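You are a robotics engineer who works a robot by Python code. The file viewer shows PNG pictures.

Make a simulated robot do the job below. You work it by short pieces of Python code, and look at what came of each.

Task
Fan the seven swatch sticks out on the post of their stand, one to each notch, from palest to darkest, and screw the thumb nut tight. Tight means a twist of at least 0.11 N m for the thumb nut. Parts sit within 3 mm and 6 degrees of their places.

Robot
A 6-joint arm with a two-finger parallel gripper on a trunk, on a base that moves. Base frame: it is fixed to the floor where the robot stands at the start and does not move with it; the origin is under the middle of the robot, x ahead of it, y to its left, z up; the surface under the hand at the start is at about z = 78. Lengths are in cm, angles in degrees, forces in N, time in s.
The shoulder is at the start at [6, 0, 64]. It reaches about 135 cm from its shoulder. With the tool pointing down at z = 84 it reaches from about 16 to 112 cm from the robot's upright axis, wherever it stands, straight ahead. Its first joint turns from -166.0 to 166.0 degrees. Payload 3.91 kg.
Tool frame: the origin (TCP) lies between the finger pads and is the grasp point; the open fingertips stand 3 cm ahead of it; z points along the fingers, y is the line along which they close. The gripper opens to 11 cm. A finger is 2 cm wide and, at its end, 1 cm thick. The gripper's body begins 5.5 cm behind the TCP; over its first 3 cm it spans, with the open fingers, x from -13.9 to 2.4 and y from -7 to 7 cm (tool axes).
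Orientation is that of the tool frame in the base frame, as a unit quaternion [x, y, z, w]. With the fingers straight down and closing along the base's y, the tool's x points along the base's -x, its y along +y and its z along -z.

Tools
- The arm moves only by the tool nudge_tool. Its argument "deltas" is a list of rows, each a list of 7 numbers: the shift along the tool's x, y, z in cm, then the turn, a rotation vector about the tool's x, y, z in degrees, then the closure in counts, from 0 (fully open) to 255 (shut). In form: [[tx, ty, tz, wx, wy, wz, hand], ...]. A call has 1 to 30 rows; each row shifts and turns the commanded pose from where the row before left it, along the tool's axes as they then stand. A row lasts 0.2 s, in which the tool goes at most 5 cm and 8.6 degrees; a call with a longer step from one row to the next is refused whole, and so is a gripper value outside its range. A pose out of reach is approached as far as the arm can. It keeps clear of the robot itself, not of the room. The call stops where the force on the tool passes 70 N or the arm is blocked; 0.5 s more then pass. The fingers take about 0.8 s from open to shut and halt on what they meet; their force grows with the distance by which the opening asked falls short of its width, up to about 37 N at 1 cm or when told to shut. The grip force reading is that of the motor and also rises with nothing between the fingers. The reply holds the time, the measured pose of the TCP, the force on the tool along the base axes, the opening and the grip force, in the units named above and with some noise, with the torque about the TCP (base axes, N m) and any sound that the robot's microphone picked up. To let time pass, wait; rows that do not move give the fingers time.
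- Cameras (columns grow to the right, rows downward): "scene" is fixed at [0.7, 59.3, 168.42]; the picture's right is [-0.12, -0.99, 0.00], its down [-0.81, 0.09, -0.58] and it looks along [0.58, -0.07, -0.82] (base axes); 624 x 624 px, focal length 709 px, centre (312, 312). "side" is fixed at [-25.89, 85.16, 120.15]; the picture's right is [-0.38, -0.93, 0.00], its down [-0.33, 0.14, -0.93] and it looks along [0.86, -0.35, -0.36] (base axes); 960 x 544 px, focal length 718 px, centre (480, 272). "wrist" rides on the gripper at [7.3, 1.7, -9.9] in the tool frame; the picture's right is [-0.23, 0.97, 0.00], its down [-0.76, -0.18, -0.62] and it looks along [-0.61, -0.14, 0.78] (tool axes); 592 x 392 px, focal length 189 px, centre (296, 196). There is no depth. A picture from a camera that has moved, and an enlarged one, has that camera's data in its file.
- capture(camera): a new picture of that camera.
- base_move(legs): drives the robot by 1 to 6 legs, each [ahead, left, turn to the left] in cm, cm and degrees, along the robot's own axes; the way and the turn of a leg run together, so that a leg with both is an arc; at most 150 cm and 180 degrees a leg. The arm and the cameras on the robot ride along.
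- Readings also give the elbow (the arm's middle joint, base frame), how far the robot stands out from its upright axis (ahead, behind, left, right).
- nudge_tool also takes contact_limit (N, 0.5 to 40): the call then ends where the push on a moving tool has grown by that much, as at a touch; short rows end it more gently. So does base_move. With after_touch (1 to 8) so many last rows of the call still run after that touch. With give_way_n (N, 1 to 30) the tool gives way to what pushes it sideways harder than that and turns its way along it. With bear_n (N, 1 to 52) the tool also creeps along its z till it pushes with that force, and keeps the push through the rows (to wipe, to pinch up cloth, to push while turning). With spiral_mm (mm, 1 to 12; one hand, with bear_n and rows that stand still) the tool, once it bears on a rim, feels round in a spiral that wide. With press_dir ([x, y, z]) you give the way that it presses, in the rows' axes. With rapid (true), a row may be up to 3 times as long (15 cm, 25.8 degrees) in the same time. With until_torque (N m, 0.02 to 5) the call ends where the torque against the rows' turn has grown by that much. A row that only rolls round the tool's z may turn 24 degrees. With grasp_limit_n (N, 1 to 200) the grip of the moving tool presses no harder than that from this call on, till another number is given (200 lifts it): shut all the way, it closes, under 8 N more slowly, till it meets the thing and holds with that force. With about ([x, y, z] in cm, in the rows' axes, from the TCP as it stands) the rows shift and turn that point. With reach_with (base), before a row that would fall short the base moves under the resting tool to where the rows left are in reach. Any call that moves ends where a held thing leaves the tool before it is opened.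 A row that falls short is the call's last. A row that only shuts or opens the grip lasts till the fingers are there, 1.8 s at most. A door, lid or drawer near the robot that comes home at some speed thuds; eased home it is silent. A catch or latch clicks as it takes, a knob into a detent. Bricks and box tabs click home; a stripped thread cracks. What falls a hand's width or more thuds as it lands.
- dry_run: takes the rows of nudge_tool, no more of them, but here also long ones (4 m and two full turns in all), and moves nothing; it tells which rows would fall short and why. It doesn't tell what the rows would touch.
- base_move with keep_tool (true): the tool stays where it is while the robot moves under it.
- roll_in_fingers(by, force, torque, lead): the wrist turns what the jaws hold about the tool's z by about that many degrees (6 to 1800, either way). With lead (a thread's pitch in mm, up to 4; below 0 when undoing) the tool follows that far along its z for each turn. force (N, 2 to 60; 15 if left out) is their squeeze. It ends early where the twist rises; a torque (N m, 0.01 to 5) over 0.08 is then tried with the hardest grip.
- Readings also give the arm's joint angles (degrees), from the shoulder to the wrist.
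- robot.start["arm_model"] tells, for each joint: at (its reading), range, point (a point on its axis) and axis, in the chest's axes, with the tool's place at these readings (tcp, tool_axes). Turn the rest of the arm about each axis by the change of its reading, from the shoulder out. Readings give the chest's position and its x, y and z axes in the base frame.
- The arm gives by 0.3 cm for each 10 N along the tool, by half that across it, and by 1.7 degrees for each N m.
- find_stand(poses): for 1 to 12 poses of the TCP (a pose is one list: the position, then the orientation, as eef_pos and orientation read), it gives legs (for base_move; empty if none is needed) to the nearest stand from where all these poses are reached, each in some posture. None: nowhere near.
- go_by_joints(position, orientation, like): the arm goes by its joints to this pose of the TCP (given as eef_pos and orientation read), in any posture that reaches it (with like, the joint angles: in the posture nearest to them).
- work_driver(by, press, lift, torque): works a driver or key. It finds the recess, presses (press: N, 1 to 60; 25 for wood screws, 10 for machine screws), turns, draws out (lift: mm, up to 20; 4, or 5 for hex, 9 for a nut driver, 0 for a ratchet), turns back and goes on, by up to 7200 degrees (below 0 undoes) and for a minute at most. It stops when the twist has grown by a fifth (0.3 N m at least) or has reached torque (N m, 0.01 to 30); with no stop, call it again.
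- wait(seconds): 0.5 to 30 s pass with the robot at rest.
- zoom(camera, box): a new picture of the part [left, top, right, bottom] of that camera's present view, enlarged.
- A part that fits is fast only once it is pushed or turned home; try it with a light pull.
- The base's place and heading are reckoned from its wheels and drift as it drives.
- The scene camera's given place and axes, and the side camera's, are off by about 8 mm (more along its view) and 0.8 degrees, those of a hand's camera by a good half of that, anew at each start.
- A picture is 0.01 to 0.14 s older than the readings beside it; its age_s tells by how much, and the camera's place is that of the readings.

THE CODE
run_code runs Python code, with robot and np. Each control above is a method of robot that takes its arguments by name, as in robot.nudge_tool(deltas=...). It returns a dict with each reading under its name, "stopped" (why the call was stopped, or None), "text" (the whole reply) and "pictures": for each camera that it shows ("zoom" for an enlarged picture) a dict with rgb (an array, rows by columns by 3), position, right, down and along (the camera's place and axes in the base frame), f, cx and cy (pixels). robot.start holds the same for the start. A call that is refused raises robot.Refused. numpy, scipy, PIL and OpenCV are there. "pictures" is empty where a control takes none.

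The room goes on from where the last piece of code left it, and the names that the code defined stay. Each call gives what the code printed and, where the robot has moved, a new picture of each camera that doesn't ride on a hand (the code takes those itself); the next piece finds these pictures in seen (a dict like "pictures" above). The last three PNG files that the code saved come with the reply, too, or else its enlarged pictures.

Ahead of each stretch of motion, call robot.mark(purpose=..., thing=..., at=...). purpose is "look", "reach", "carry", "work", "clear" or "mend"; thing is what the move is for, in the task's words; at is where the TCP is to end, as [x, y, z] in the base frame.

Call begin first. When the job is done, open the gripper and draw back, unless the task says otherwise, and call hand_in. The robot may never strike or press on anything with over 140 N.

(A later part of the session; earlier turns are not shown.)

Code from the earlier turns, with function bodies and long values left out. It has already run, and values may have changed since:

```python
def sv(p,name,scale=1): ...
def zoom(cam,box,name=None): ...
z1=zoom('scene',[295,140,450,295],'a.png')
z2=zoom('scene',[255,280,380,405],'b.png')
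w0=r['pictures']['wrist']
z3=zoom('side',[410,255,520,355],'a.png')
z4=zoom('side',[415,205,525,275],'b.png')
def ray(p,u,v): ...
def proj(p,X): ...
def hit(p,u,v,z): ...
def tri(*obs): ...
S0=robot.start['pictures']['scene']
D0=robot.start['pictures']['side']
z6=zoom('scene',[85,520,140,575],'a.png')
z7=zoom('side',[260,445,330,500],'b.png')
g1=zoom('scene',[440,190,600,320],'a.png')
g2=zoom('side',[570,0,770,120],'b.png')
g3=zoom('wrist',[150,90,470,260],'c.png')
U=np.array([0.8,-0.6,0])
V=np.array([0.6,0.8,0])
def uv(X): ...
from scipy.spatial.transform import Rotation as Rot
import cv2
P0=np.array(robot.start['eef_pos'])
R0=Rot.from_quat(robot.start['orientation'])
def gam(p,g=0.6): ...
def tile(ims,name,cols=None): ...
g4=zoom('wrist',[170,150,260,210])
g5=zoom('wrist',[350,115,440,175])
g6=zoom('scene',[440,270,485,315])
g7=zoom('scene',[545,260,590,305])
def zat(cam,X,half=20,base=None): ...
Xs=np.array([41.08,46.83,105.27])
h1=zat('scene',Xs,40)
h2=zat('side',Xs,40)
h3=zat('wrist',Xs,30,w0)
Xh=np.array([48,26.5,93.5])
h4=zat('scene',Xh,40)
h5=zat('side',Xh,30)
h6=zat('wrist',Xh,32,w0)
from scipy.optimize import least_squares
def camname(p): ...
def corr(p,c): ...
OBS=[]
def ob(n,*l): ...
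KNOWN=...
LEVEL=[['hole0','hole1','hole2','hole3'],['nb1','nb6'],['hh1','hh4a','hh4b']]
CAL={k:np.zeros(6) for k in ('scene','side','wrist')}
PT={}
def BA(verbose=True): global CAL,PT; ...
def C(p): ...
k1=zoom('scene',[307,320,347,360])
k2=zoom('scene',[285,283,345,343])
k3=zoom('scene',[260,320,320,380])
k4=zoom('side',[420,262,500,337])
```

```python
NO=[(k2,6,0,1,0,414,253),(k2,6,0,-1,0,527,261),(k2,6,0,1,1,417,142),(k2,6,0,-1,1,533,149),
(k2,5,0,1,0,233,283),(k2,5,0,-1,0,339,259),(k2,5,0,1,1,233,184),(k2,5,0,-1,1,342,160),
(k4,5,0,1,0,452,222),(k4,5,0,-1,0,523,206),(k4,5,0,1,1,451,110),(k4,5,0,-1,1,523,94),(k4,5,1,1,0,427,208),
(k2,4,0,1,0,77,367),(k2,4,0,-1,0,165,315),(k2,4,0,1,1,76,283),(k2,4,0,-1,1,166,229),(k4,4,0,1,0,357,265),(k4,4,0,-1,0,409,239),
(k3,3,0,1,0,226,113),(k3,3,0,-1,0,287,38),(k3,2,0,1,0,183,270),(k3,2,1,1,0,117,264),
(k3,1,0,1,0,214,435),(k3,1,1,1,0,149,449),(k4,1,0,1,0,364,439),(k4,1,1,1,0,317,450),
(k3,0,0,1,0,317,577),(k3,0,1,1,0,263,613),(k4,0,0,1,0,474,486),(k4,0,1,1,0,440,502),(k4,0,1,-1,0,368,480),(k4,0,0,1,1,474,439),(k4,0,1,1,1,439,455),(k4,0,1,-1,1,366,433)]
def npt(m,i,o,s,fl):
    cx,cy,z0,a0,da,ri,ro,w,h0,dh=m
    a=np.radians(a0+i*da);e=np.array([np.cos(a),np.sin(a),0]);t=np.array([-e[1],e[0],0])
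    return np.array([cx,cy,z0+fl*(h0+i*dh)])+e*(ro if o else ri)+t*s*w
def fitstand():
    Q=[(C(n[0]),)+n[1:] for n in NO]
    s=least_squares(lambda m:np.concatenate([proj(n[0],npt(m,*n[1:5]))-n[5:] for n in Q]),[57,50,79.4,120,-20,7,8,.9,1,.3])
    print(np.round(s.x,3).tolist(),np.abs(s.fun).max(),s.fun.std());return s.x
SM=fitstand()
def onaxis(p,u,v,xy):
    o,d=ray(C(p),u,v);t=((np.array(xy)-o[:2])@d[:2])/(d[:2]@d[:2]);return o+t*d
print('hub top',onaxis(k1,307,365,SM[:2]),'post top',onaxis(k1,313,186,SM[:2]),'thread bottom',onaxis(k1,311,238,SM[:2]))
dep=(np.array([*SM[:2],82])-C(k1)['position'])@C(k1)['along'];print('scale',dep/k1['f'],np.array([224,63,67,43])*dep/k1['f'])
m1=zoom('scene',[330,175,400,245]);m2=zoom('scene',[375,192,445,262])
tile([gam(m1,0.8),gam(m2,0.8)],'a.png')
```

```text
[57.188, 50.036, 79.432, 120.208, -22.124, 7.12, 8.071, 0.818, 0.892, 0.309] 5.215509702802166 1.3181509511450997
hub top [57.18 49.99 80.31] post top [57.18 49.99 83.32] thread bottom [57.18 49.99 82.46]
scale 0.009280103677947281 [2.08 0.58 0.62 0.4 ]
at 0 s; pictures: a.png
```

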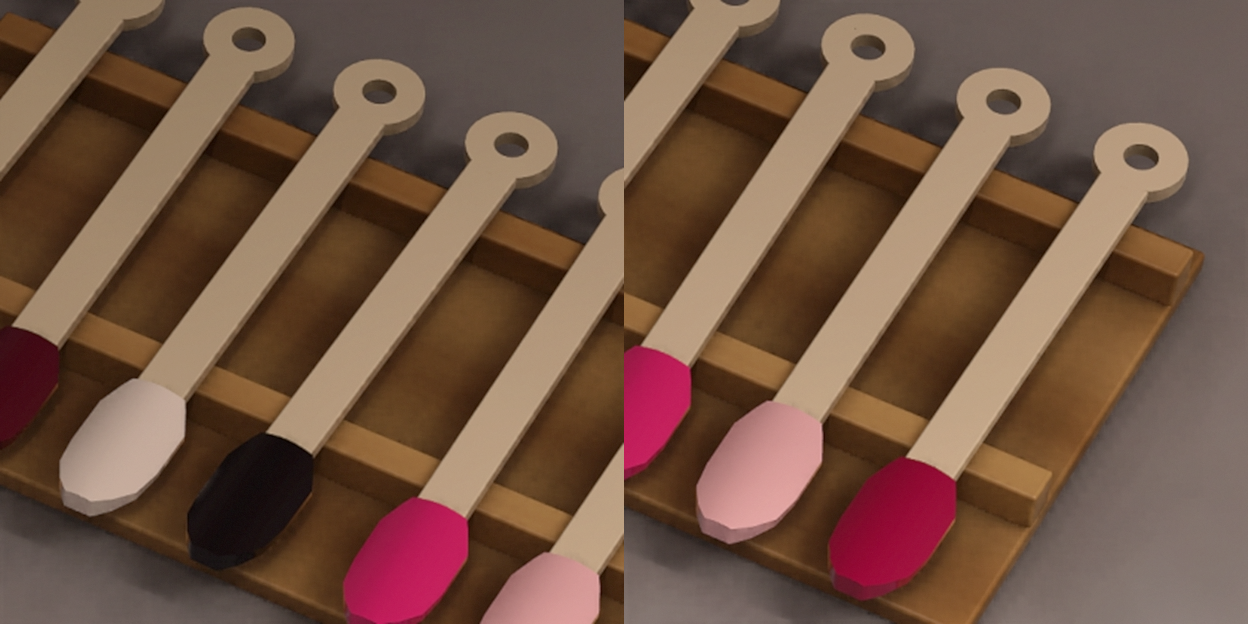

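```python
zs=80.15
Hs=np.array([hit(C(z1),u,v,zs) for u,v in [(195,135),(253,158),(312,182),(372,206),(432,230),(494,255),(556,280)]]);print(Hs)
q=C(m2)
H=hit(q,1141-624,156,zs)
pts={'shaftL':(909-624,458),'shaftR':(955-624,477),'eyeL':(1094-624,156),'eyeR':(1188-624,156),'holeL':(1124-624,156),'holeR':(1159-624,156),'neckL':(1101-624,174),'neckR':(1144-624,191),'tip':(845-624,582)}
a=(hit(q,*pts['shaftL'],zs)+hit(q,*pts['shaftR'],zs))/2
e=(H-a)/np.linalg.norm(H-a);t=np.array([-e[1],e[0],0]);print('yaw',np.degrees(np.arctan2(e[1],e[0])))
for n,p in pts.items(): X=hit(q,*p,zs)-H;print(n,round(X@e,2),round(X@t,2))
for n,p in {'rail1a':(1175-624,277),'rail1b':(1192-624,250),'rail2a':(1050-624,472),'rail2b':(1031-624,500)}.items(): X=hit(q,*p,zs-0.3)-H;print(n,round(X@e,2),round(X@t,2))
print('hole d',np.linalg.norm(hit(q,*pts['holeL'],zs)-hit(q,*pts['holeR'],zs)),'eye d',np.linalg.norm(hit(q,*pts['eyeL'],zs)-hit(q,*pts['eyeR'],zs)))
print('rail height',onaxis(m2,1028-624,525,hit(q,1031-624,500,zs-.3)[:2]))
AM=robot.start['arm_model'];CH=np.array(robot.start['chest position']);CA=np.array(robot.start['chest axes']).T
def fk(qd):
    R=np.eye(3);t=np.zeros(3);pts=[]
    for i in range(7):
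        p=np.array(AM['point'][i]);ax=np.array(AM['axis'][i]);pts.append(R@p+t)
        if np.linalg.norm(ax)<.5: continue
        Ri=Rot.from_rotvec(ax/np.linalg.norm(ax)*np.radians(qd[i]-AM['at'][i])).as_matrix()
        t=R@(p-Ri@p)+t;R=R@Ri
    pts.append(R@AM['tcp']+t)
    return np.array(pts)@CA.T+CH,CA@R@np.array(AM['tool_axes']).T
def Rdown(yaw):
    c,s=np.cos(np.radians(yaw)),np.sin(np.radians(yaw))
    return Rot.from_matrix(np.array([[c,s,0],[s,-c,0],[0,0,-1]]).T)
def ik(P,R,q0=None,shift=np.zeros(3)):
    q0=np.array(AM['at'] if q0 is None else q0,float)
    def f(q):
        p,M=fk(q);return np.concatenate([p[-1]+shift-P,30*Rot.from_matrix(M@R.as_matrix().T).as_rotvec(),[q[2]]])
    s=least_squares(f,q0);return s.x,fk(s.x)[0]+shift
print(fk(AM['at'])[0])
SG0=PT['sgF'];SG1=hit(C(k4),578,214,SG0[2]);print(SG0,SG1)
def signclear(pts):
    E=np.linspace(SG0,SG1,85)
    F=np.linspace(pts[4],pts[5],80);G=np.linspace(pts[5],pts[7],40)
    d=lambda A:np.linalg.norm(E[:,None]-A[None],axis=2).min()
    return round(d(F),1),round(d(G),1)
post=np.array([57.18,50.0,80.32])
for rg in (4,5,5.8):
  for i in range(3):
    a=SM[3]+i*SM[4];P=post+rg*np.array([np.cos(np.radians(a)),np.sin(np.radians(a)),0])+[0,0,2.9+.31*i]
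    q,p=ik(P,Rdown(a+180));print(rg,i,q,signclear(p))
q,p=ik(np.array([31.3,80,81.7]),Rdown(200));print('nut',q,signclear(p))
```

```text
[[92.24 42.35 80.15]
 [90.53 40.05 80.15]
 [88.78 37.76 80.15]
 [87.05 35.44 80.15]
 [85.34 33.16 80.15]
 [83.59 30.84 80.15]
 [81.86 28.55 80.15]]
yaw -37.35971230546372
shaftL -9.05 0.46
shaftR -9.04 -0.46
eyeL -0.45 0.77
eyeR 0.45 -0.77
holeL -0.16 0.28
holeR 0.17 -0.29
neckL -0.81 0.46
neckR -0.8 -0.43
tip -12.29 0.16
rail1a -2.23 -1.78
rail1b -1.44 -1.76
rail2a -7.79 -1.82
rail2b -8.58 -1.81
hole d 0.6643689696713762 eye d 1.7843042865767427
rail height [73.95 32.3  79.16]
[[  5.88  -0.08  48.97]
 [  5.88  -0.08  63.97]
 [  3.76  -1.92  81.54]
 [  2.3   -3.18 123.25]
 [ 15.3    8.08 128.9 ]
 [ 43.39  32.39 131.09]
 [ 43.39  32.4  124.09]
 [ 43.41  32.41 110.59]]
[ 41.72  46.47 104.6 ] [  8.27  71.24 104.6 ]
4 0 [-47.37  15.5    0.    96.44  -0.    68.07 -72.84] (np.float64(6.9), np.float64(15.2))
4 1 [-46.81  16.67   0.    94.47  -0.    68.87 -51.28] (np.float64(7.7), np.float64(16.7))
4 2 [-45.91  17.51   0.    92.93  -0.    69.56 -30.05] (np.float64(8.7), np.float64(18.0))
5 0 [-48.12  15.78  -0.    96.05  -0.    68.18 -72.09] (np.float64(6.3), np.float64(15.2))
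5 1 [-47.41  17.25   0.    93.64  -0.    69.11 -50.68] (np.float64(7.3), np.float64(17.0))
5 2 [-46.29  18.33   0.    91.78  -0.    69.9  -29.67] (np.float64(8.5), np.float64(18.7))
5.8 0 [-48.71  16.01  -0.    95.73  -0.    68.27 -71.5 ] (np.float64(6.0), np.float64(15.2))
5.8 1 [-47.88  17.73  -0.    92.97  -0.    69.31 -50.21] (np.float64(7.1), np.float64(17.3))
5.8 2 [-46.59  18.98  -0.    90.83  -0.    70.19 -29.38] (np.float64(8.4), np.float64(19.2))
nut [-72.39  26.53  -0.    81.74  -0.    71.74  52.39] (np.float64(4.6), np.float64(20.9))
at 0 s; pictures: none, as the robot has not moved
```

```python
c1=zoom('scene',[320,55,400,135]);c2=zoom('side',[395,155,495,215])
tile([gam(c1,0.5),gam(c2,0.5)],'a.png')
c3=zoom('scene',[0,470,90,560]);c4=zoom('side',[0,400,256,544])
tile([gam(c3,0.6),gam(c4,0.6)],'b.png')
```

```text
at 0 s; pictures: a.png, b.png
```

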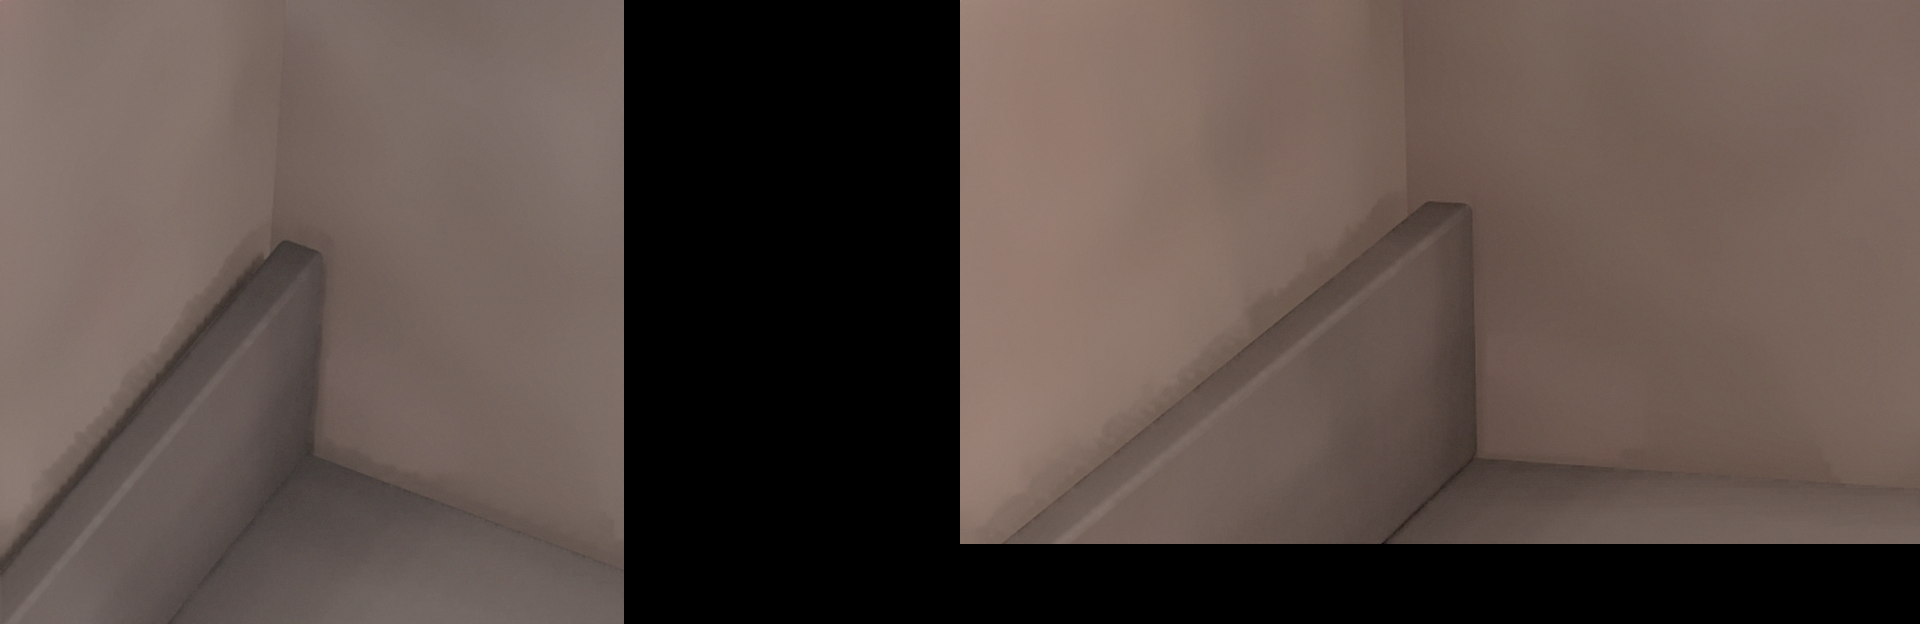

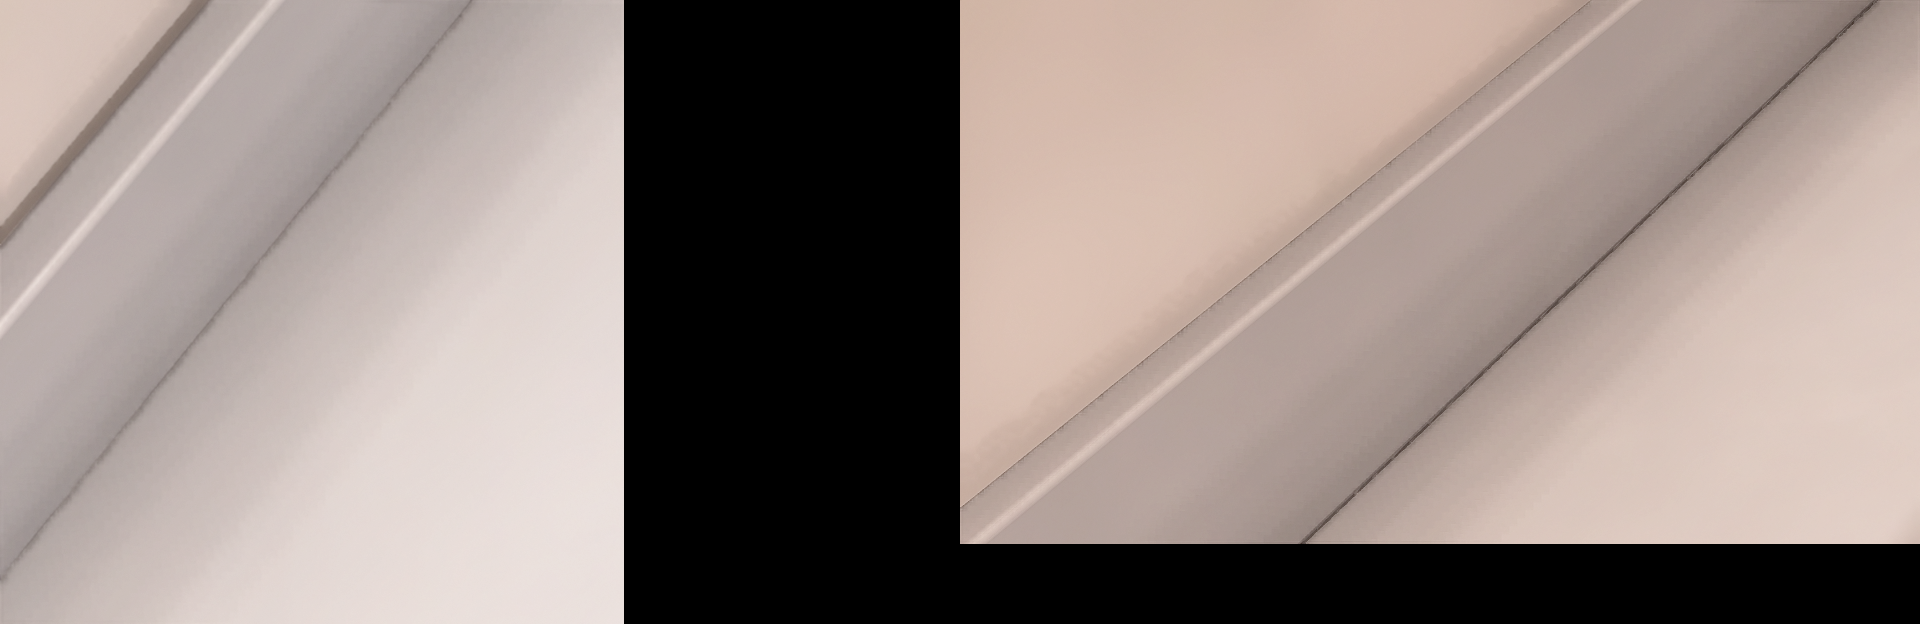

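```python
Xb=tri((C(c1),314,455),(C(c2),517,458));Xt=tri((C(c1),284,239),(C(c2),467,201));print(Xb,uv(Xb[0]),Xt,uv(Xt[0]))
o1,d1=ray(C(c1),278,120);o2,d2=ray(C(c2),445,100);t=np.linalg.solve(np.stack([d1[:2],-d2[:2]],1),(o2-o1)[:2]);print('wall corner',uv(o1+t[0]*d1))
for z in (78.4,78.6,78.8): print(z,uv(hit(C(c3),472,0,z)),uv(hit(C(c3),0,582,z)),uv(hit(C(c4),918,0,z)),uv(hit(C(c4),342,544,z)))
from scipy.interpolate import CubicSpline,PchipInterpolator
from scipy.ndimage import gaussian_filter1d
ST={'P':P0.copy(),'R':R0,'hand':0,'last':robot.start}
def yawof(R):
    x=R.apply([1,0,0]);return np.degrees(np.arctan2(x[1],x[0]))%360
def cnt(w): return float(np.clip(255*(1-w/11),0,255))
def show(r):
    R=Rot.from_quat(r['orientation'])
    print('t',r['t'],'pos',r['eef_pos'],'yaw %.2f'%yawof(R),'tilt',np.degrees(R.apply([0,0,1])[:2]),'F',r['force'],'T',r['torque'],'w',r['gripper_width'],r['grip_force'],'stop',r['stopped'],'| cmd',ST['P'],'%.2f'%yawof(ST['R']))
def mkrows(poses):
    P,R=ST['P'],ST['R'];rows=[]
    for Pn,Rn,h in poses:
        rows.append([*map(float,R.inv().apply(np.array(Pn)-P)),*map(float,np.degrees((R.inv()*Rn).as_rotvec())),float(h)]);P,R=np.array(Pn,float),Rn
    return rows
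def run(poses,**kw):
    r=robot.nudge_tool(deltas=mkrows(poses),**kw)
    if r['stopped']: ST['P']=np.array(r['eef_pos']);ST['R']=Rot.from_quat(r['orientation'])
    else: ST['P']=np.array(poses[-1][0],float);ST['R']=poses[-1][1]
    ST['hand']=poses[-1][2];ST['last']=r;show(r);return r
def plan(wps,vmax=4.2,wmax=8.2,blend=2.0,ramp=2.5,hand=None):
    # wps: [x,y,z,yaw(,hand)] ; rounded corners, eased ends
    y0=yawof(ST['R']);y0+=360*round((wps[0][3]-y0)/360)
    W=np.array([[*ST['P'],y0]]+[list(w[:4]) for w in wps],float)
    hs=[];h=ST['hand'] if hand is None else hand
    for w in wps:
        if len(w)>4:h=w[4]
        hs.append(h)
    seg=np.maximum(np.maximum(np.linalg.norm(np.diff(W[:,:3],axis=0),axis=1),np.abs(np.diff(W[:,3]))*vmax/wmax),1e-4)
    s=np.r_[0,np.cumsum(seg)];N=2000;ss=np.linspace(0,s[-1],N)
    D=np.stack([np.interp(ss,s,W[:,k]) for k in range(4)],1)
    if len(wps)>1 and blend:
        E=np.concatenate([2*D[0]-D[:0:-1],D,2*D[-1]-D[-2::-1]]);D=gaussian_filter1d(E,min(blend/2/ss[1],N/4.1),axis=0)[N-1:2*N-1]
    c=np.r_[0,np.cumsum(np.maximum(np.linalg.norm(np.diff(D[:,:3],axis=0),axis=1)/vmax,np.abs(np.diff(D[:,3]))/wmax)+1e-9)]
    n=max(2,int(np.ceil(c[-1]+min(ramp,c[-1]+.5))));tt=np.linspace(0,n,n*50+1);rp=min(ramp,n/2)
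    v=np.clip(np.minimum(tt,n-tt)/rp,0,1);u=np.r_[0,np.cumsum((v[1:]+v[:-1])/2)];u=u/u[-1]*c[-1]
    out=[]
    for k in range(1,n+1):
        sk=np.interp(u[k*50],c,ss);d=[np.interp(sk,ss,D[:,j]) for j in range(4)]
        if k==n:d=W[-1]
        out.append((np.array(d[:3]),Rdown(d[3]),hs[min(len(hs)-1,max(0,np.searchsorted(s,sk)-1))]))
    return out
def dirv(a): return np.array([np.cos(np.radians(a)),np.sin(np.radians(a)),0])
RG=5.4
G=Hs[2]-RG*dirv(323)
pl=plan([[G[0]-3,G[1]-1,95,310],[G[0],G[1],87,323]],hand=cnt(1.8),blend=5)
print(len(pl));print(np.array(mkrows(pl)));print(robot.dry_run(deltas=mkrows(pl))['text'])
print(np.array([uv(p+R.apply([-13.9,y,-6]))[1] for p,R,h in pl for y in (-7,7)]).max())
```

```text
(array([110.12,  36.45,  78.44]), [0.07, 0.07]) [66.22 95.23 78.44] (array([110.7 ,  37.36,  84.41]), [0.0, 0.0]) [66.14 96.31 84.41]
wall corner [66.81 96.99 87.08]
78.4 [-17.96  94.87  78.4 ] [-30.66  94.75  78.4 ] [-11.65  94.88  78.4 ] [-34.49  94.77  78.4 ]
78.6 [-18.    94.76  78.6 ] [-30.67  94.64  78.6 ] [-11.93  94.67  78.6 ] [-34.67  94.56  78.6 ]
78.8 [-18.04  94.66  78.8 ] [-30.68  94.54  78.8 ] [-12.22  94.47  78.8 ] [-34.84  94.36  78.8 ]
21
[[ -0.46   0.09   0.19   0.     0.    -1.57 213.27]
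 [ -1.38   0.23   0.56   0.     0.    -4.72 213.27]
 [ -2.2    0.19   0.89   0.     0.    -7.47 213.27]
 [ -2.32  -0.11   0.94   0.     0.    -7.86 213.27]
 [ -2.29  -0.42   0.94   0.     0.    -7.86 213.27]
 [ -2.21  -0.73   0.94   0.     0.    -7.86 213.27]
 [ -2.09  -1.03   0.94   0.     0.    -7.86 213.27]
 [ -1.92  -1.3    0.94   0.     0.    -7.86 213.27]
 [ -1.73  -1.55   0.94   0.     0.    -7.86 213.27]
 [ -1.5   -1.78   0.94   0.     0.    -7.86 213.27]
 [ -1.24  -1.97   0.94   0.     0.    -7.86 213.27]
 [ -0.96  -2.12   0.94   0.     0.    -7.86 213.27]
 [ -0.66  -2.23   0.94  -0.     0.    -7.86 213.27]
 [ -0.35  -2.3    0.94   0.     0.    -7.86 213.27]
 [ -0.03  -2.32   0.94   0.     0.    -7.86 213.27]
 [  0.28  -2.31   0.94   0.     0.    -7.86 213.27]
 [  0.59  -2.24   1.03   0.     0.    -7.86 213.27]
 [  0.78  -2.05   2.17   0.     0.    -7.86 213.27]
 [  0.66  -1.45   3.47   0.     0.    -6.38 213.27]
 [  0.44  -0.78   2.25   0.     0.    -3.67 213.27]
 [  0.16  -0.25   0.75   0.     0.    -1.22 213.27]]
every row is in reach
90.82317529452534
at 0 s; pictures: scene, side
```

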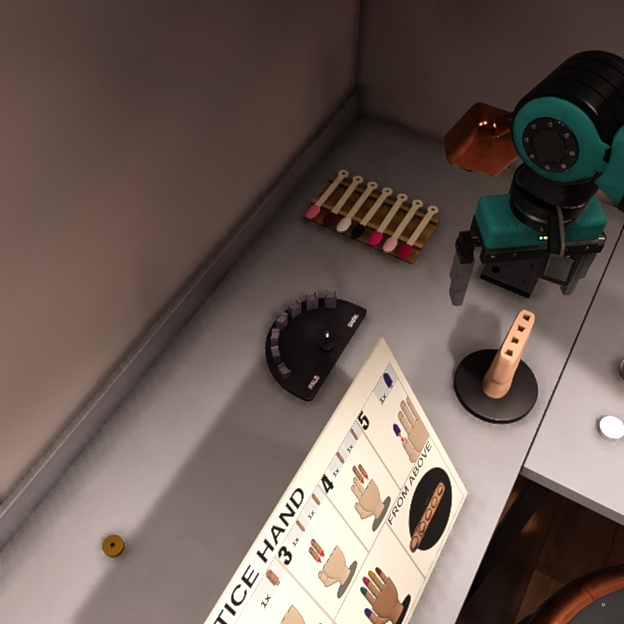

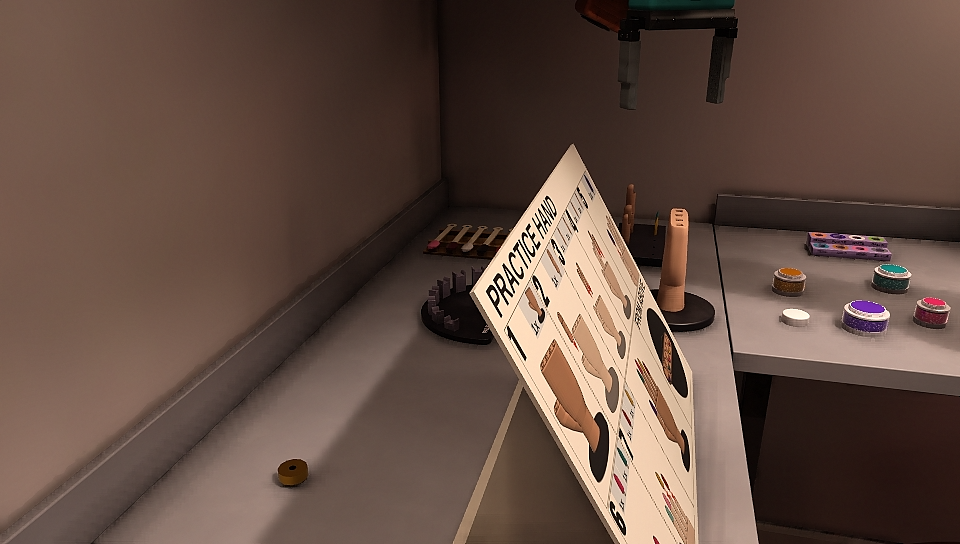

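```python
ob('cb',(c1,314,455),(c2,517,458));ob('ct',(c1,284,239),(c2,467,201))
robot.mark(purpose='reach',thing='palest (white) swatch stick',at=[float(G[0]),float(G[1]),82.8])
r=run(pl)
wa=robot.capture(camera='wrist')['pictures']['wrist'];ra=r
wa1=zat('wrist',Hs[2]-3*dirv(323),62,C(wa))
sv(wa,'a.png',2);sv(wa1,'b.png',2)
print(r['text'])
```

```text
t 3.9 pos [75.37, 38.77, 97.62] yaw 289.79 tilt [ 0.03 -0.16] F [-0.3, 0.5, -0.1] T [-0.02, 0.0, 0.0] w 1.85 0.1 stop stopped in row 18: the arm was blocked (upper arm on something outside); the commanded pose is now the measured one | cmd [75.37 38.77 97.62] 289.79
t: 3.9
eef_pos: [75.37, 38.77, 97.62]
orientation: [0.818, -0.575, 0.001, 0.001]
force: [-0.3, 0.5, -0.1]
torque: [-0.02, 0.0, 0.0]
gripper_width: 1.85
grip_force: 0.1
joint angles: [-29.0, 19.8, 0.0, 74.9, 0.0, 85.3, -80.7]
elbow: [26.97, 12.1, 118.15]
joints allow a turn about the tool's z of: [250.0, -90.0]
the upper arm leant on something, up to 66 N
robot x, y, heading: [-0.0, -0.08, 0.0]
stands out: [81.6, 30.5, 52.1, 30.5]
chest position: [5.92, 0.22, 63.84]
chest axes: [[1.0, 0.0003, -0.0009], [-0.0003, 1.0, -0.0029], [0.0009, 0.0029, 1.0]]
hardest press of base, trunk or arm so far: 53 N
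stops so far: 1
stopped in row 18: the arm was blocked (upper arm on something outside); the commanded pose is now the measured one
at 4 s; hardest press of base, trunk or arm so far: 53 N; pictures: scene, side, a.png, b.png
```

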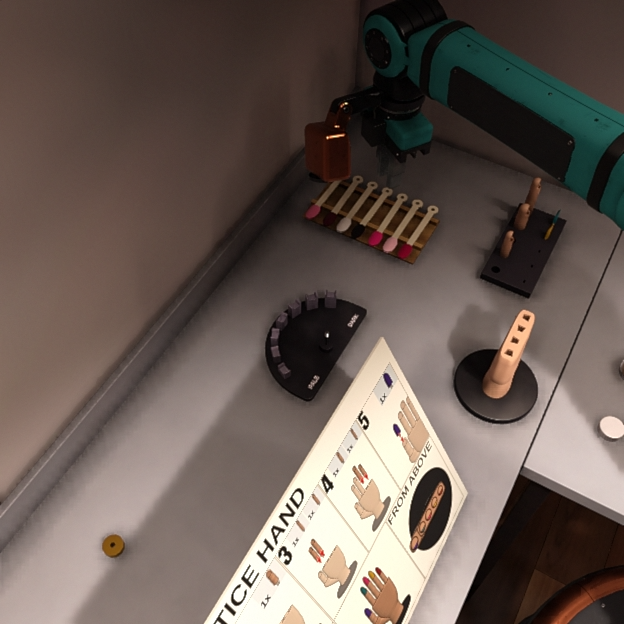

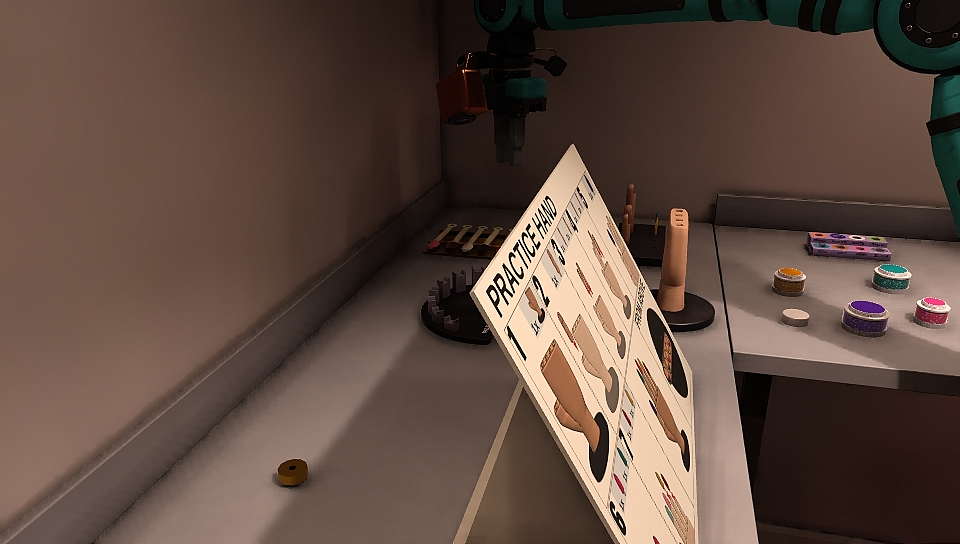

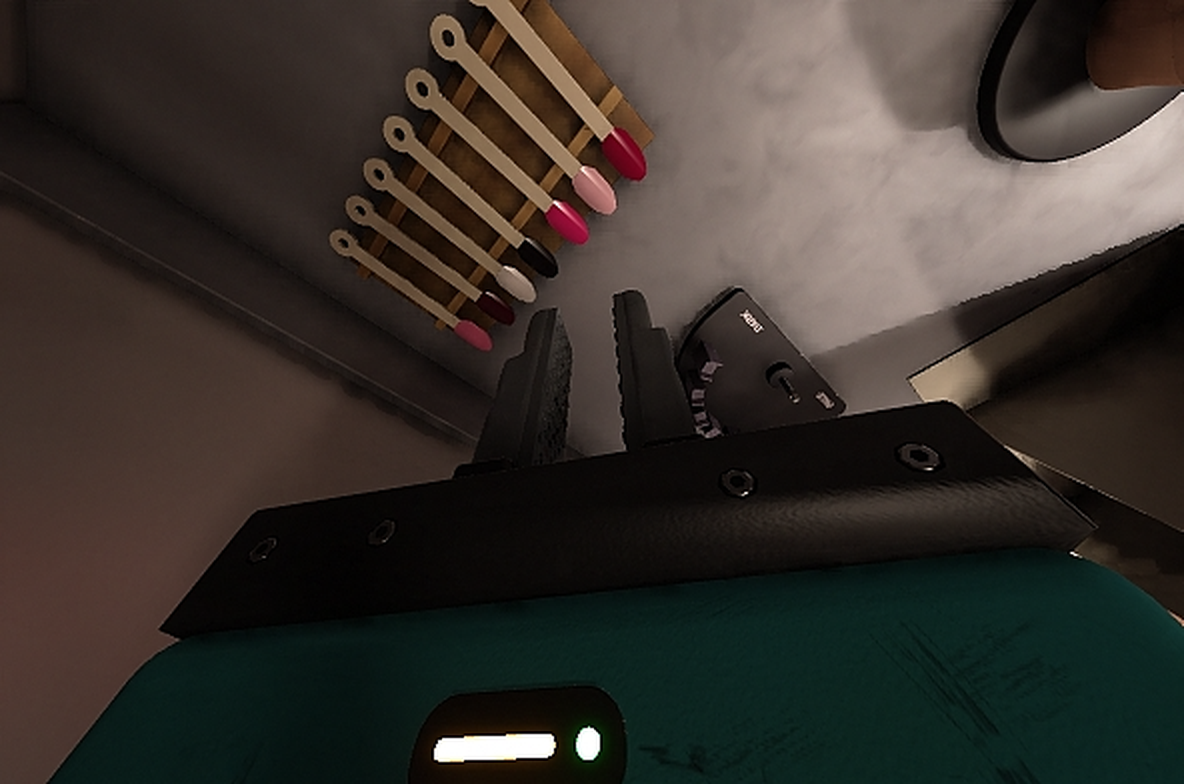

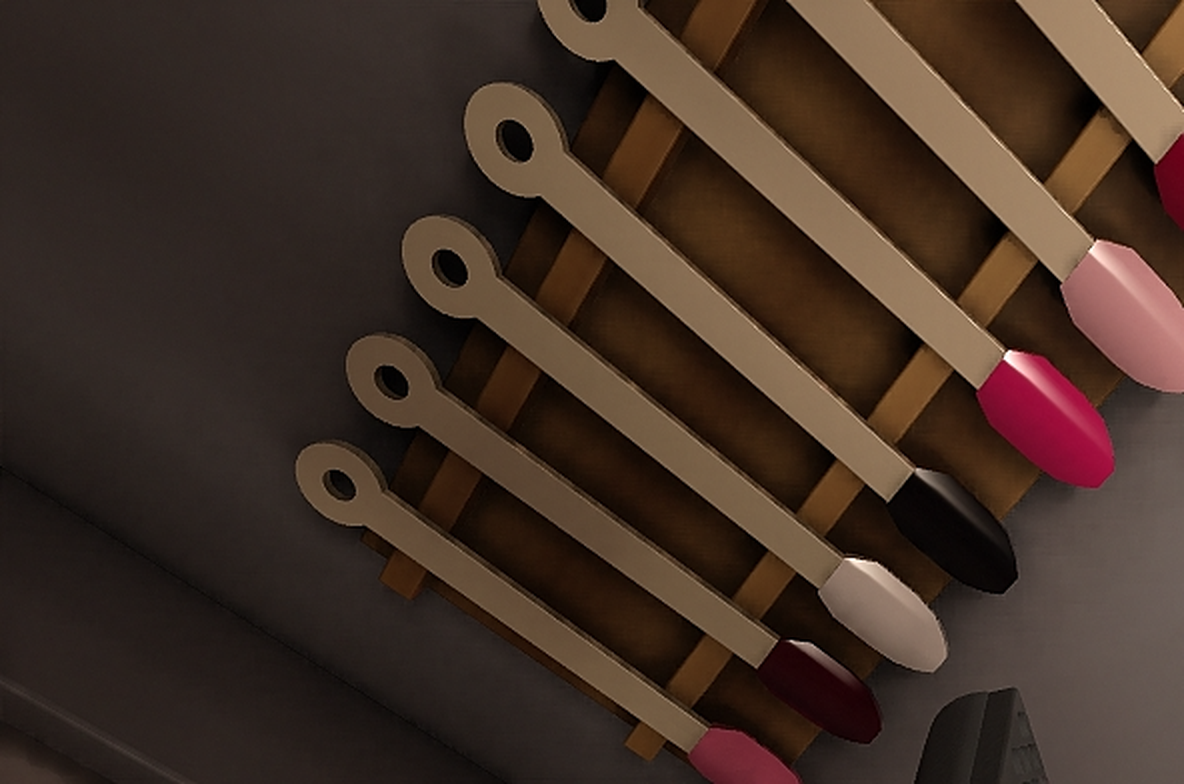

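```python
b1=zoom('scene',[424,424,624,624]);b2=zoom('side',[660,250,960,544]);b3=zoom('scene',[300,0,624,324]);b4=zoom('side',[430,0,960,300])
tile([gam(b1,0.5),gam(b3,0.6)],'a.png');tile([gam(b2,0.5),gam(b4,0.6)],'b.png',1)
q=np.array(ra['joint angles']);p,_=fk(q);print(p,[uv(x) for x in p])
def tabclear(p):
    A=np.array([uv(x) for x in np.linspace(p[1],p[3],120)])
    dz=np.maximum(A[:,2]-78.4,0)+np.maximum(74-A[:,2],0)
    return round(float(np.hypot(np.maximum(12.5-A[:,0],0),dz).min()),1),round(float(np.hypot(np.maximum(42.2-A[:,1],0),dz).min()),1)
print(tabclear(p))
a=SM[3]
T={'s6':(Hs[6]-RG*dirv(323)+[0,0,2.7],323),'s0':(Hs[0]-RG*dirv(323)+[0,0,2.7],323),'n0':(post+RG*dirv(a)+[0,0,3],a+180),'post':(post+[0,0,5],200),'nut':(np.array([31.3,80,81.7]),200)}
for du,dv in [(0,0),(-5,0),(-10,0),(-5,10),(-8,10),(-10,10),(-8,15),(-8,20),(-12,20),(0,10),(0,20),(-20,10),(-20,20)]:
    sh=du*U+dv*V;out=[]
    for n,(P,y) in T.items():
        q,p=ik(P,Rdown(y),shift=sh);out.append((n,tabclear(p)[0],float(signclear(p)[0])))
    print(du,dv,out)
```

```text
[[  5.88  -0.08  48.97]
 [  5.88  -0.08  63.97]
 [ 11.14   2.83  80.71]
 [ 27.25  11.76 118.19]
 [ 42.83  20.41 121.36]
 [ 75.27  38.38 118.32]
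 [ 75.27  38.38 111.32]
 [ 75.27  38.38  97.82]] [array([ 4.75,  3.46, 48.97]), array([ 4.75,  3.46, 63.97]), array([ 7.21,  8.95, 80.71]), array([ 14.74,  25.76, 118.19]), array([ 22.02,  42.03, 121.36]), array([ 37.19,  75.87, 118.32]), array([ 37.19,  75.87, 111.32]), array([37.19, 75.87, 97.82])]
(5.0, 30.3)
0 0 [('s6', 4.3, 29.1), ('s0', 2.4, 24.1), ('n0', 7.3, 6.2), ('post', 7.0, 10.1), ('nut', 9.5, 4.6)]
-5 0 [('s6', 8.4, 27.6), ('s0', 6.0, 22.1), ('n0', 11.9, 5.6), ('post', 11.6, 9.4), ('nut', 14.1, 4.8)]
-10 0 [('s6', 12.2, 26.1), ('s0', 9.0, 20.2), ('n0', 16.5, 5.1), ('post', 16.1, 8.8), ('nut', 18.8, 4.9)]
-5 10 [('s6', 9.4, 26.4), ('s0', 7.5, 21.9), ('n0', 12.2, 6.1), ('post', 12.1, 9.5), ('nut', 13.8, 6.4)]
-8 10 [('s6', 11.8, 25.5), ('s0', 9.7, 20.6), ('n0', 15.0, 5.8), ('post', 14.9, 9.1), ('nut', 16.7, 6.4)]
-10 10 [('s6', 13.4, 24.9), ('s0', 11.1, 19.8), ('n0', 16.9, 5.7), ('post', 16.7, 8.8), ('nut', 18.5, 6.4)]
-8 15 [('s6', 12.4, 24.7), ('s0', 10.4, 20.6), ('n0', 15.3, 6.0), ('post', 15.2, 9.0), ('nut', 16.5, 7.0)]
-8 20 [('s6', 12.9, 23.8), ('s0', 11.0, 20.5), ('n0', 15.5, 6.0), ('post', 15.6, 8.9), ('nut', 16.3, 7.5)]
-12 20 [('s6', 16.1, 22.6), ('s0', 14.0, 19.0), ('n0', 19.4, 5.8), ('post', 19.4, 8.4), ('nut', 20.2, 7.4)]
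0 10 [('s6', 5.2, 27.9), ('s0', 3.6, 23.9), ('n0', 7.5, 6.6), ('post', 7.3, 10.2), ('nut', 9.2, 6.3)]
0 20 [('s6', 6.1, 26.3), ('s0', 4.6, 23.6), ('n0', 7.7, 6.7), ('post', 7.7, 10.0), ('nut', 8.7, 7.6)]
-20 10 [('s6', 20.5, 21.7), ('s0', 16.9, 15.9), ('n0', 26.1, 5.3), ('post', 25.8, 7.7), ('nut', 28.1, 6.5)]
-20 20 [('s6', 22.0, 20.1), ('s0', 19.2, 16.0), ('n0', 26.9, 5.9), ('post', 26.8, 7.7), ('nut', 27.9, 7.3)]
at 4 s; hardest press of base, trunk or arm so far: 53 N; pictures: a.png, b.png
```

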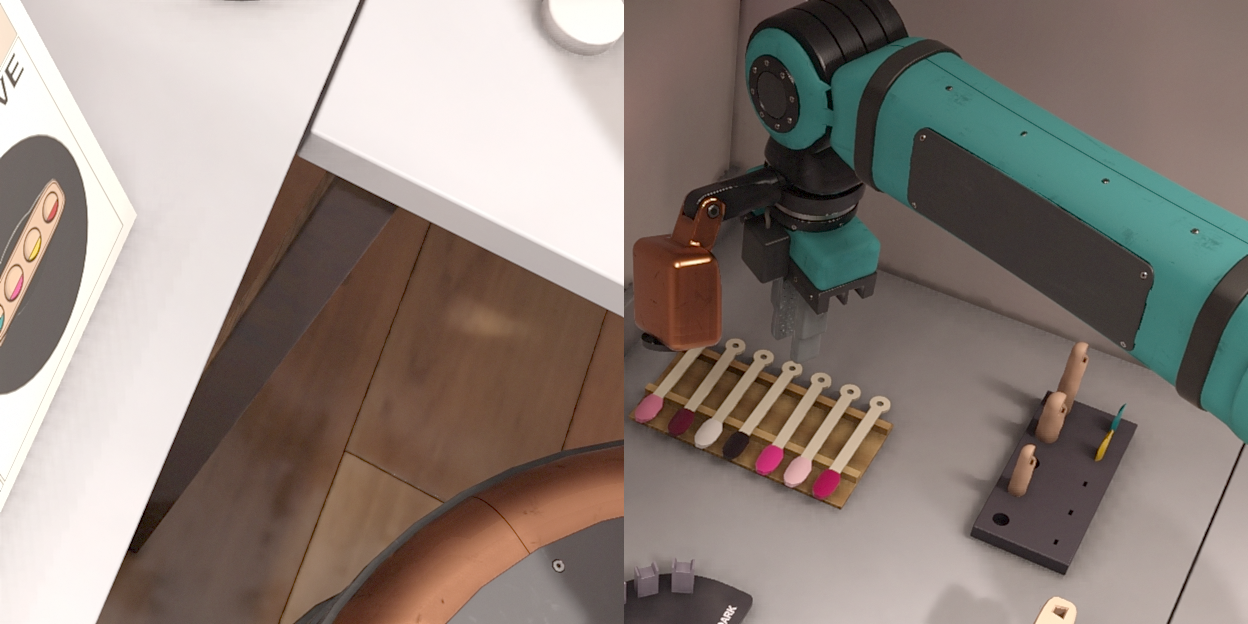

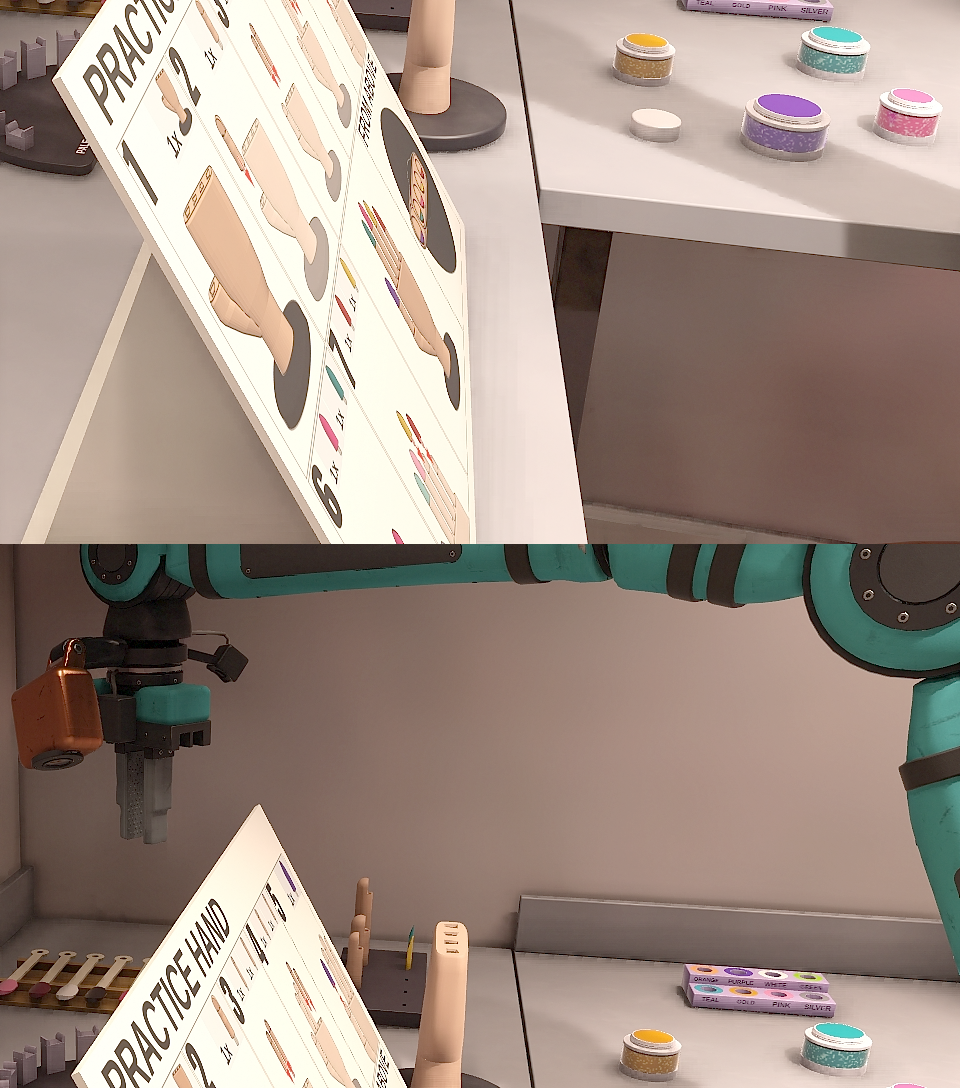

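```python
p,_=fk(np.array(ra['joint angles']));p=p+(np.array(ra['eef_pos'])-p[-1])
ex=(p[5]-p[4])/np.linalg.norm(p[5]-p[4]);ey=np.cross([0,0,1],ex);ey/=np.linalg.norm(ey);ez=np.cross(ex,ey);MF=np.stack([ex,ey,ez])
def sil(pic,u,v):
    o,d=ray(C(pic),u,v);o=MF@(o-p[5]);d=MF@d;t=-(o[1:]@d[1:])/(d[1:]@d[1:]);X=o+t*d;return X,np.linalg.norm(X[1:]).round(2)
for a in [(476,132),(336,54),(616,215),(256,195),(376,277),(546,385),(234,178),(316,41)]: print('sc',sil(b3,*a))
for a in [(215,54),(350,46),(500,38),(205,55),(125,62)]: print('sd',sil(b4,*a))
for a,b in [((290,205),(248,29)),((499,344),(454,9))]:
    X,e=tri((C(b3),*a),(C(b4),*b));print('screw',MF@(X-p[5]),e)
o,d=ray(C(b3),146,87);o=MF@(o-p[5]);d=MF@d;t=-(o[[0,2]]@d[[0,2]])/(d[[0,2]]@d[[0,2]]);print('wrist cap centre',o+t*d)
for a in [(121,60),(135,27),(190,0),(280,15)]:
    o,d=ray(C(b3),*a);o=MF@(o-p[5]);d=MF@d;X=o-(o@d)*d;print('wrist sil',X,np.linalg.norm(X))
print('leg foot',uv(hit(C(b1),137,552,0)),'leg top',[uv(hit(C(b1),398,208,z)) for z in (60,65,70)])
print('table corner',uv(hit(C(b1),312,135,78.4)),uv(hit(C(b1),624,290,78.4)),uv(hit(C(b1),100,624,78.4)))
Ra=Rot.from_quat(ra['orientation']);Pa=np.array(ra['eef_pos'])
for n,a,b in [('hinge',(89,210),(77,102)),('lens',(38,340),(57,216))]:
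    X,e=tri((C(b3),*a),(C(b4),*b));print(n,Ra.inv().apply(X-Pa),e)
```

```text
sc (array([-18.86,  -2.51,   3.4 ]), np.float64(4.23))
sc (array([-8.33, -2.49,  3.38]), np.float64(4.2))
sc (array([-28.11,  -2.42,   3.26]), np.float64(4.06))
sc (array([-8.72,  3.18, -3.33]), np.float64(4.61))
sc (array([-18.68,   3.23,  -3.38]), np.float64(4.68))
sc (array([-30.48,   3.06,  -3.22]), np.float64(4.44))
sc (array([-6.65,  3.1 , -3.26]), np.float64(4.5))
sc (array([-6.63, -2.54,  3.44]), np.float64(4.28))
sd (array([-6.51,  0.02, -3.95]), np.float64(3.95))
sd (array([-18.17,   0.02,  -4.07]), np.float64(4.07))
sd (array([-29.33,   0.03,  -4.24]), np.float64(4.24))
sd (array([-5.57,  0.02, -3.97]), np.float64(3.97))
sd (array([ 2.31,  0.02, -4.07]), np.float64(4.07))
screw [-11.69   3.34  -2.38] [0.0, 0.0]
screw [-27.57   3.54  -2.21] [0.05, 0.05]
wrist cap centre [0.15 4.5  0.19]
wrist sil [3.37 3.89 0.35] 5.154806773882471
wrist sil [3.55 2.67 1.99] 4.865718829201652
wrist sil [ 1.98 -0.32  3.3 ] 3.862584234078478
wrist sil [-2.08 -4.02  2.7 ] 5.268932662138859
leg foot [17.66 37.13  0.  ] leg top [array([21.07, 36.03, 60.  ]), array([18.49, 36.59, 65.  ]), array([15.91, 37.14, 70.  ])]
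table corner [12.88 42.35 78.4 ] [12.85 28.87 78.4 ] [-9.82 42.43 78.4 ]
hinge [ -8.67   1.66 -13.83] [0.04, 0.04]
lens [-12.96   3.67  -6.01] [0.24, 0.24]
at 4 s; hardest press of base, trunk or arm so far: 53 N; pictures: none, as the robot has not moved
```

```python
robot.mark(purpose='mend',thing='room for the upper arm at the table edge, to reach the swatch sticks',at=[float(x) for x in ST['P']])
r=robot.base_move(legs=[[1,12,0]],keep_tool=True)
print(r['text'])
ST['P']=np.array(r['eef_pos']);ST['R']=Rot.from_quat(r['orientation']);rb=r
wb=robot.capture(camera='wrist')['pictures']['wrist'];sv(wb,'a.png',2)
```

```text
t: 7.0
eef_pos: [75.48, 38.63, 97.54]
orientation: [0.818, -0.575, 0.0, 0.002]
force: [-0.1, -0.3, -0.6]
torque: [0.02, 0.02, 0.01]
gripper_width: 1.85
grip_force: 0.2
joint angles: [-21.4, 13.4, 0.0, 83.6, -0.1, 82.9, -88.3]
elbow: [23.87, 18.49, 120.72]
the upper arm leant on something, up to 47 N
robot x, y, heading: [0.95, 11.66, -0.3]
stands out: [80.7, 30.5, 40.1, 30.5]
chest position: [6.99, 11.85, 63.96]
chest axes: [[1.0, 0.0013, -0.004], [-0.0013, 1.0, -0.0012], [0.004, 0.0012, 1.0]]
hardest press of base, trunk or arm so far: 53 N
stops so far: 1
at 7 s; hardest press of base, trunk or arm so far: 53 N; pictures: scene, side, a.png
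```

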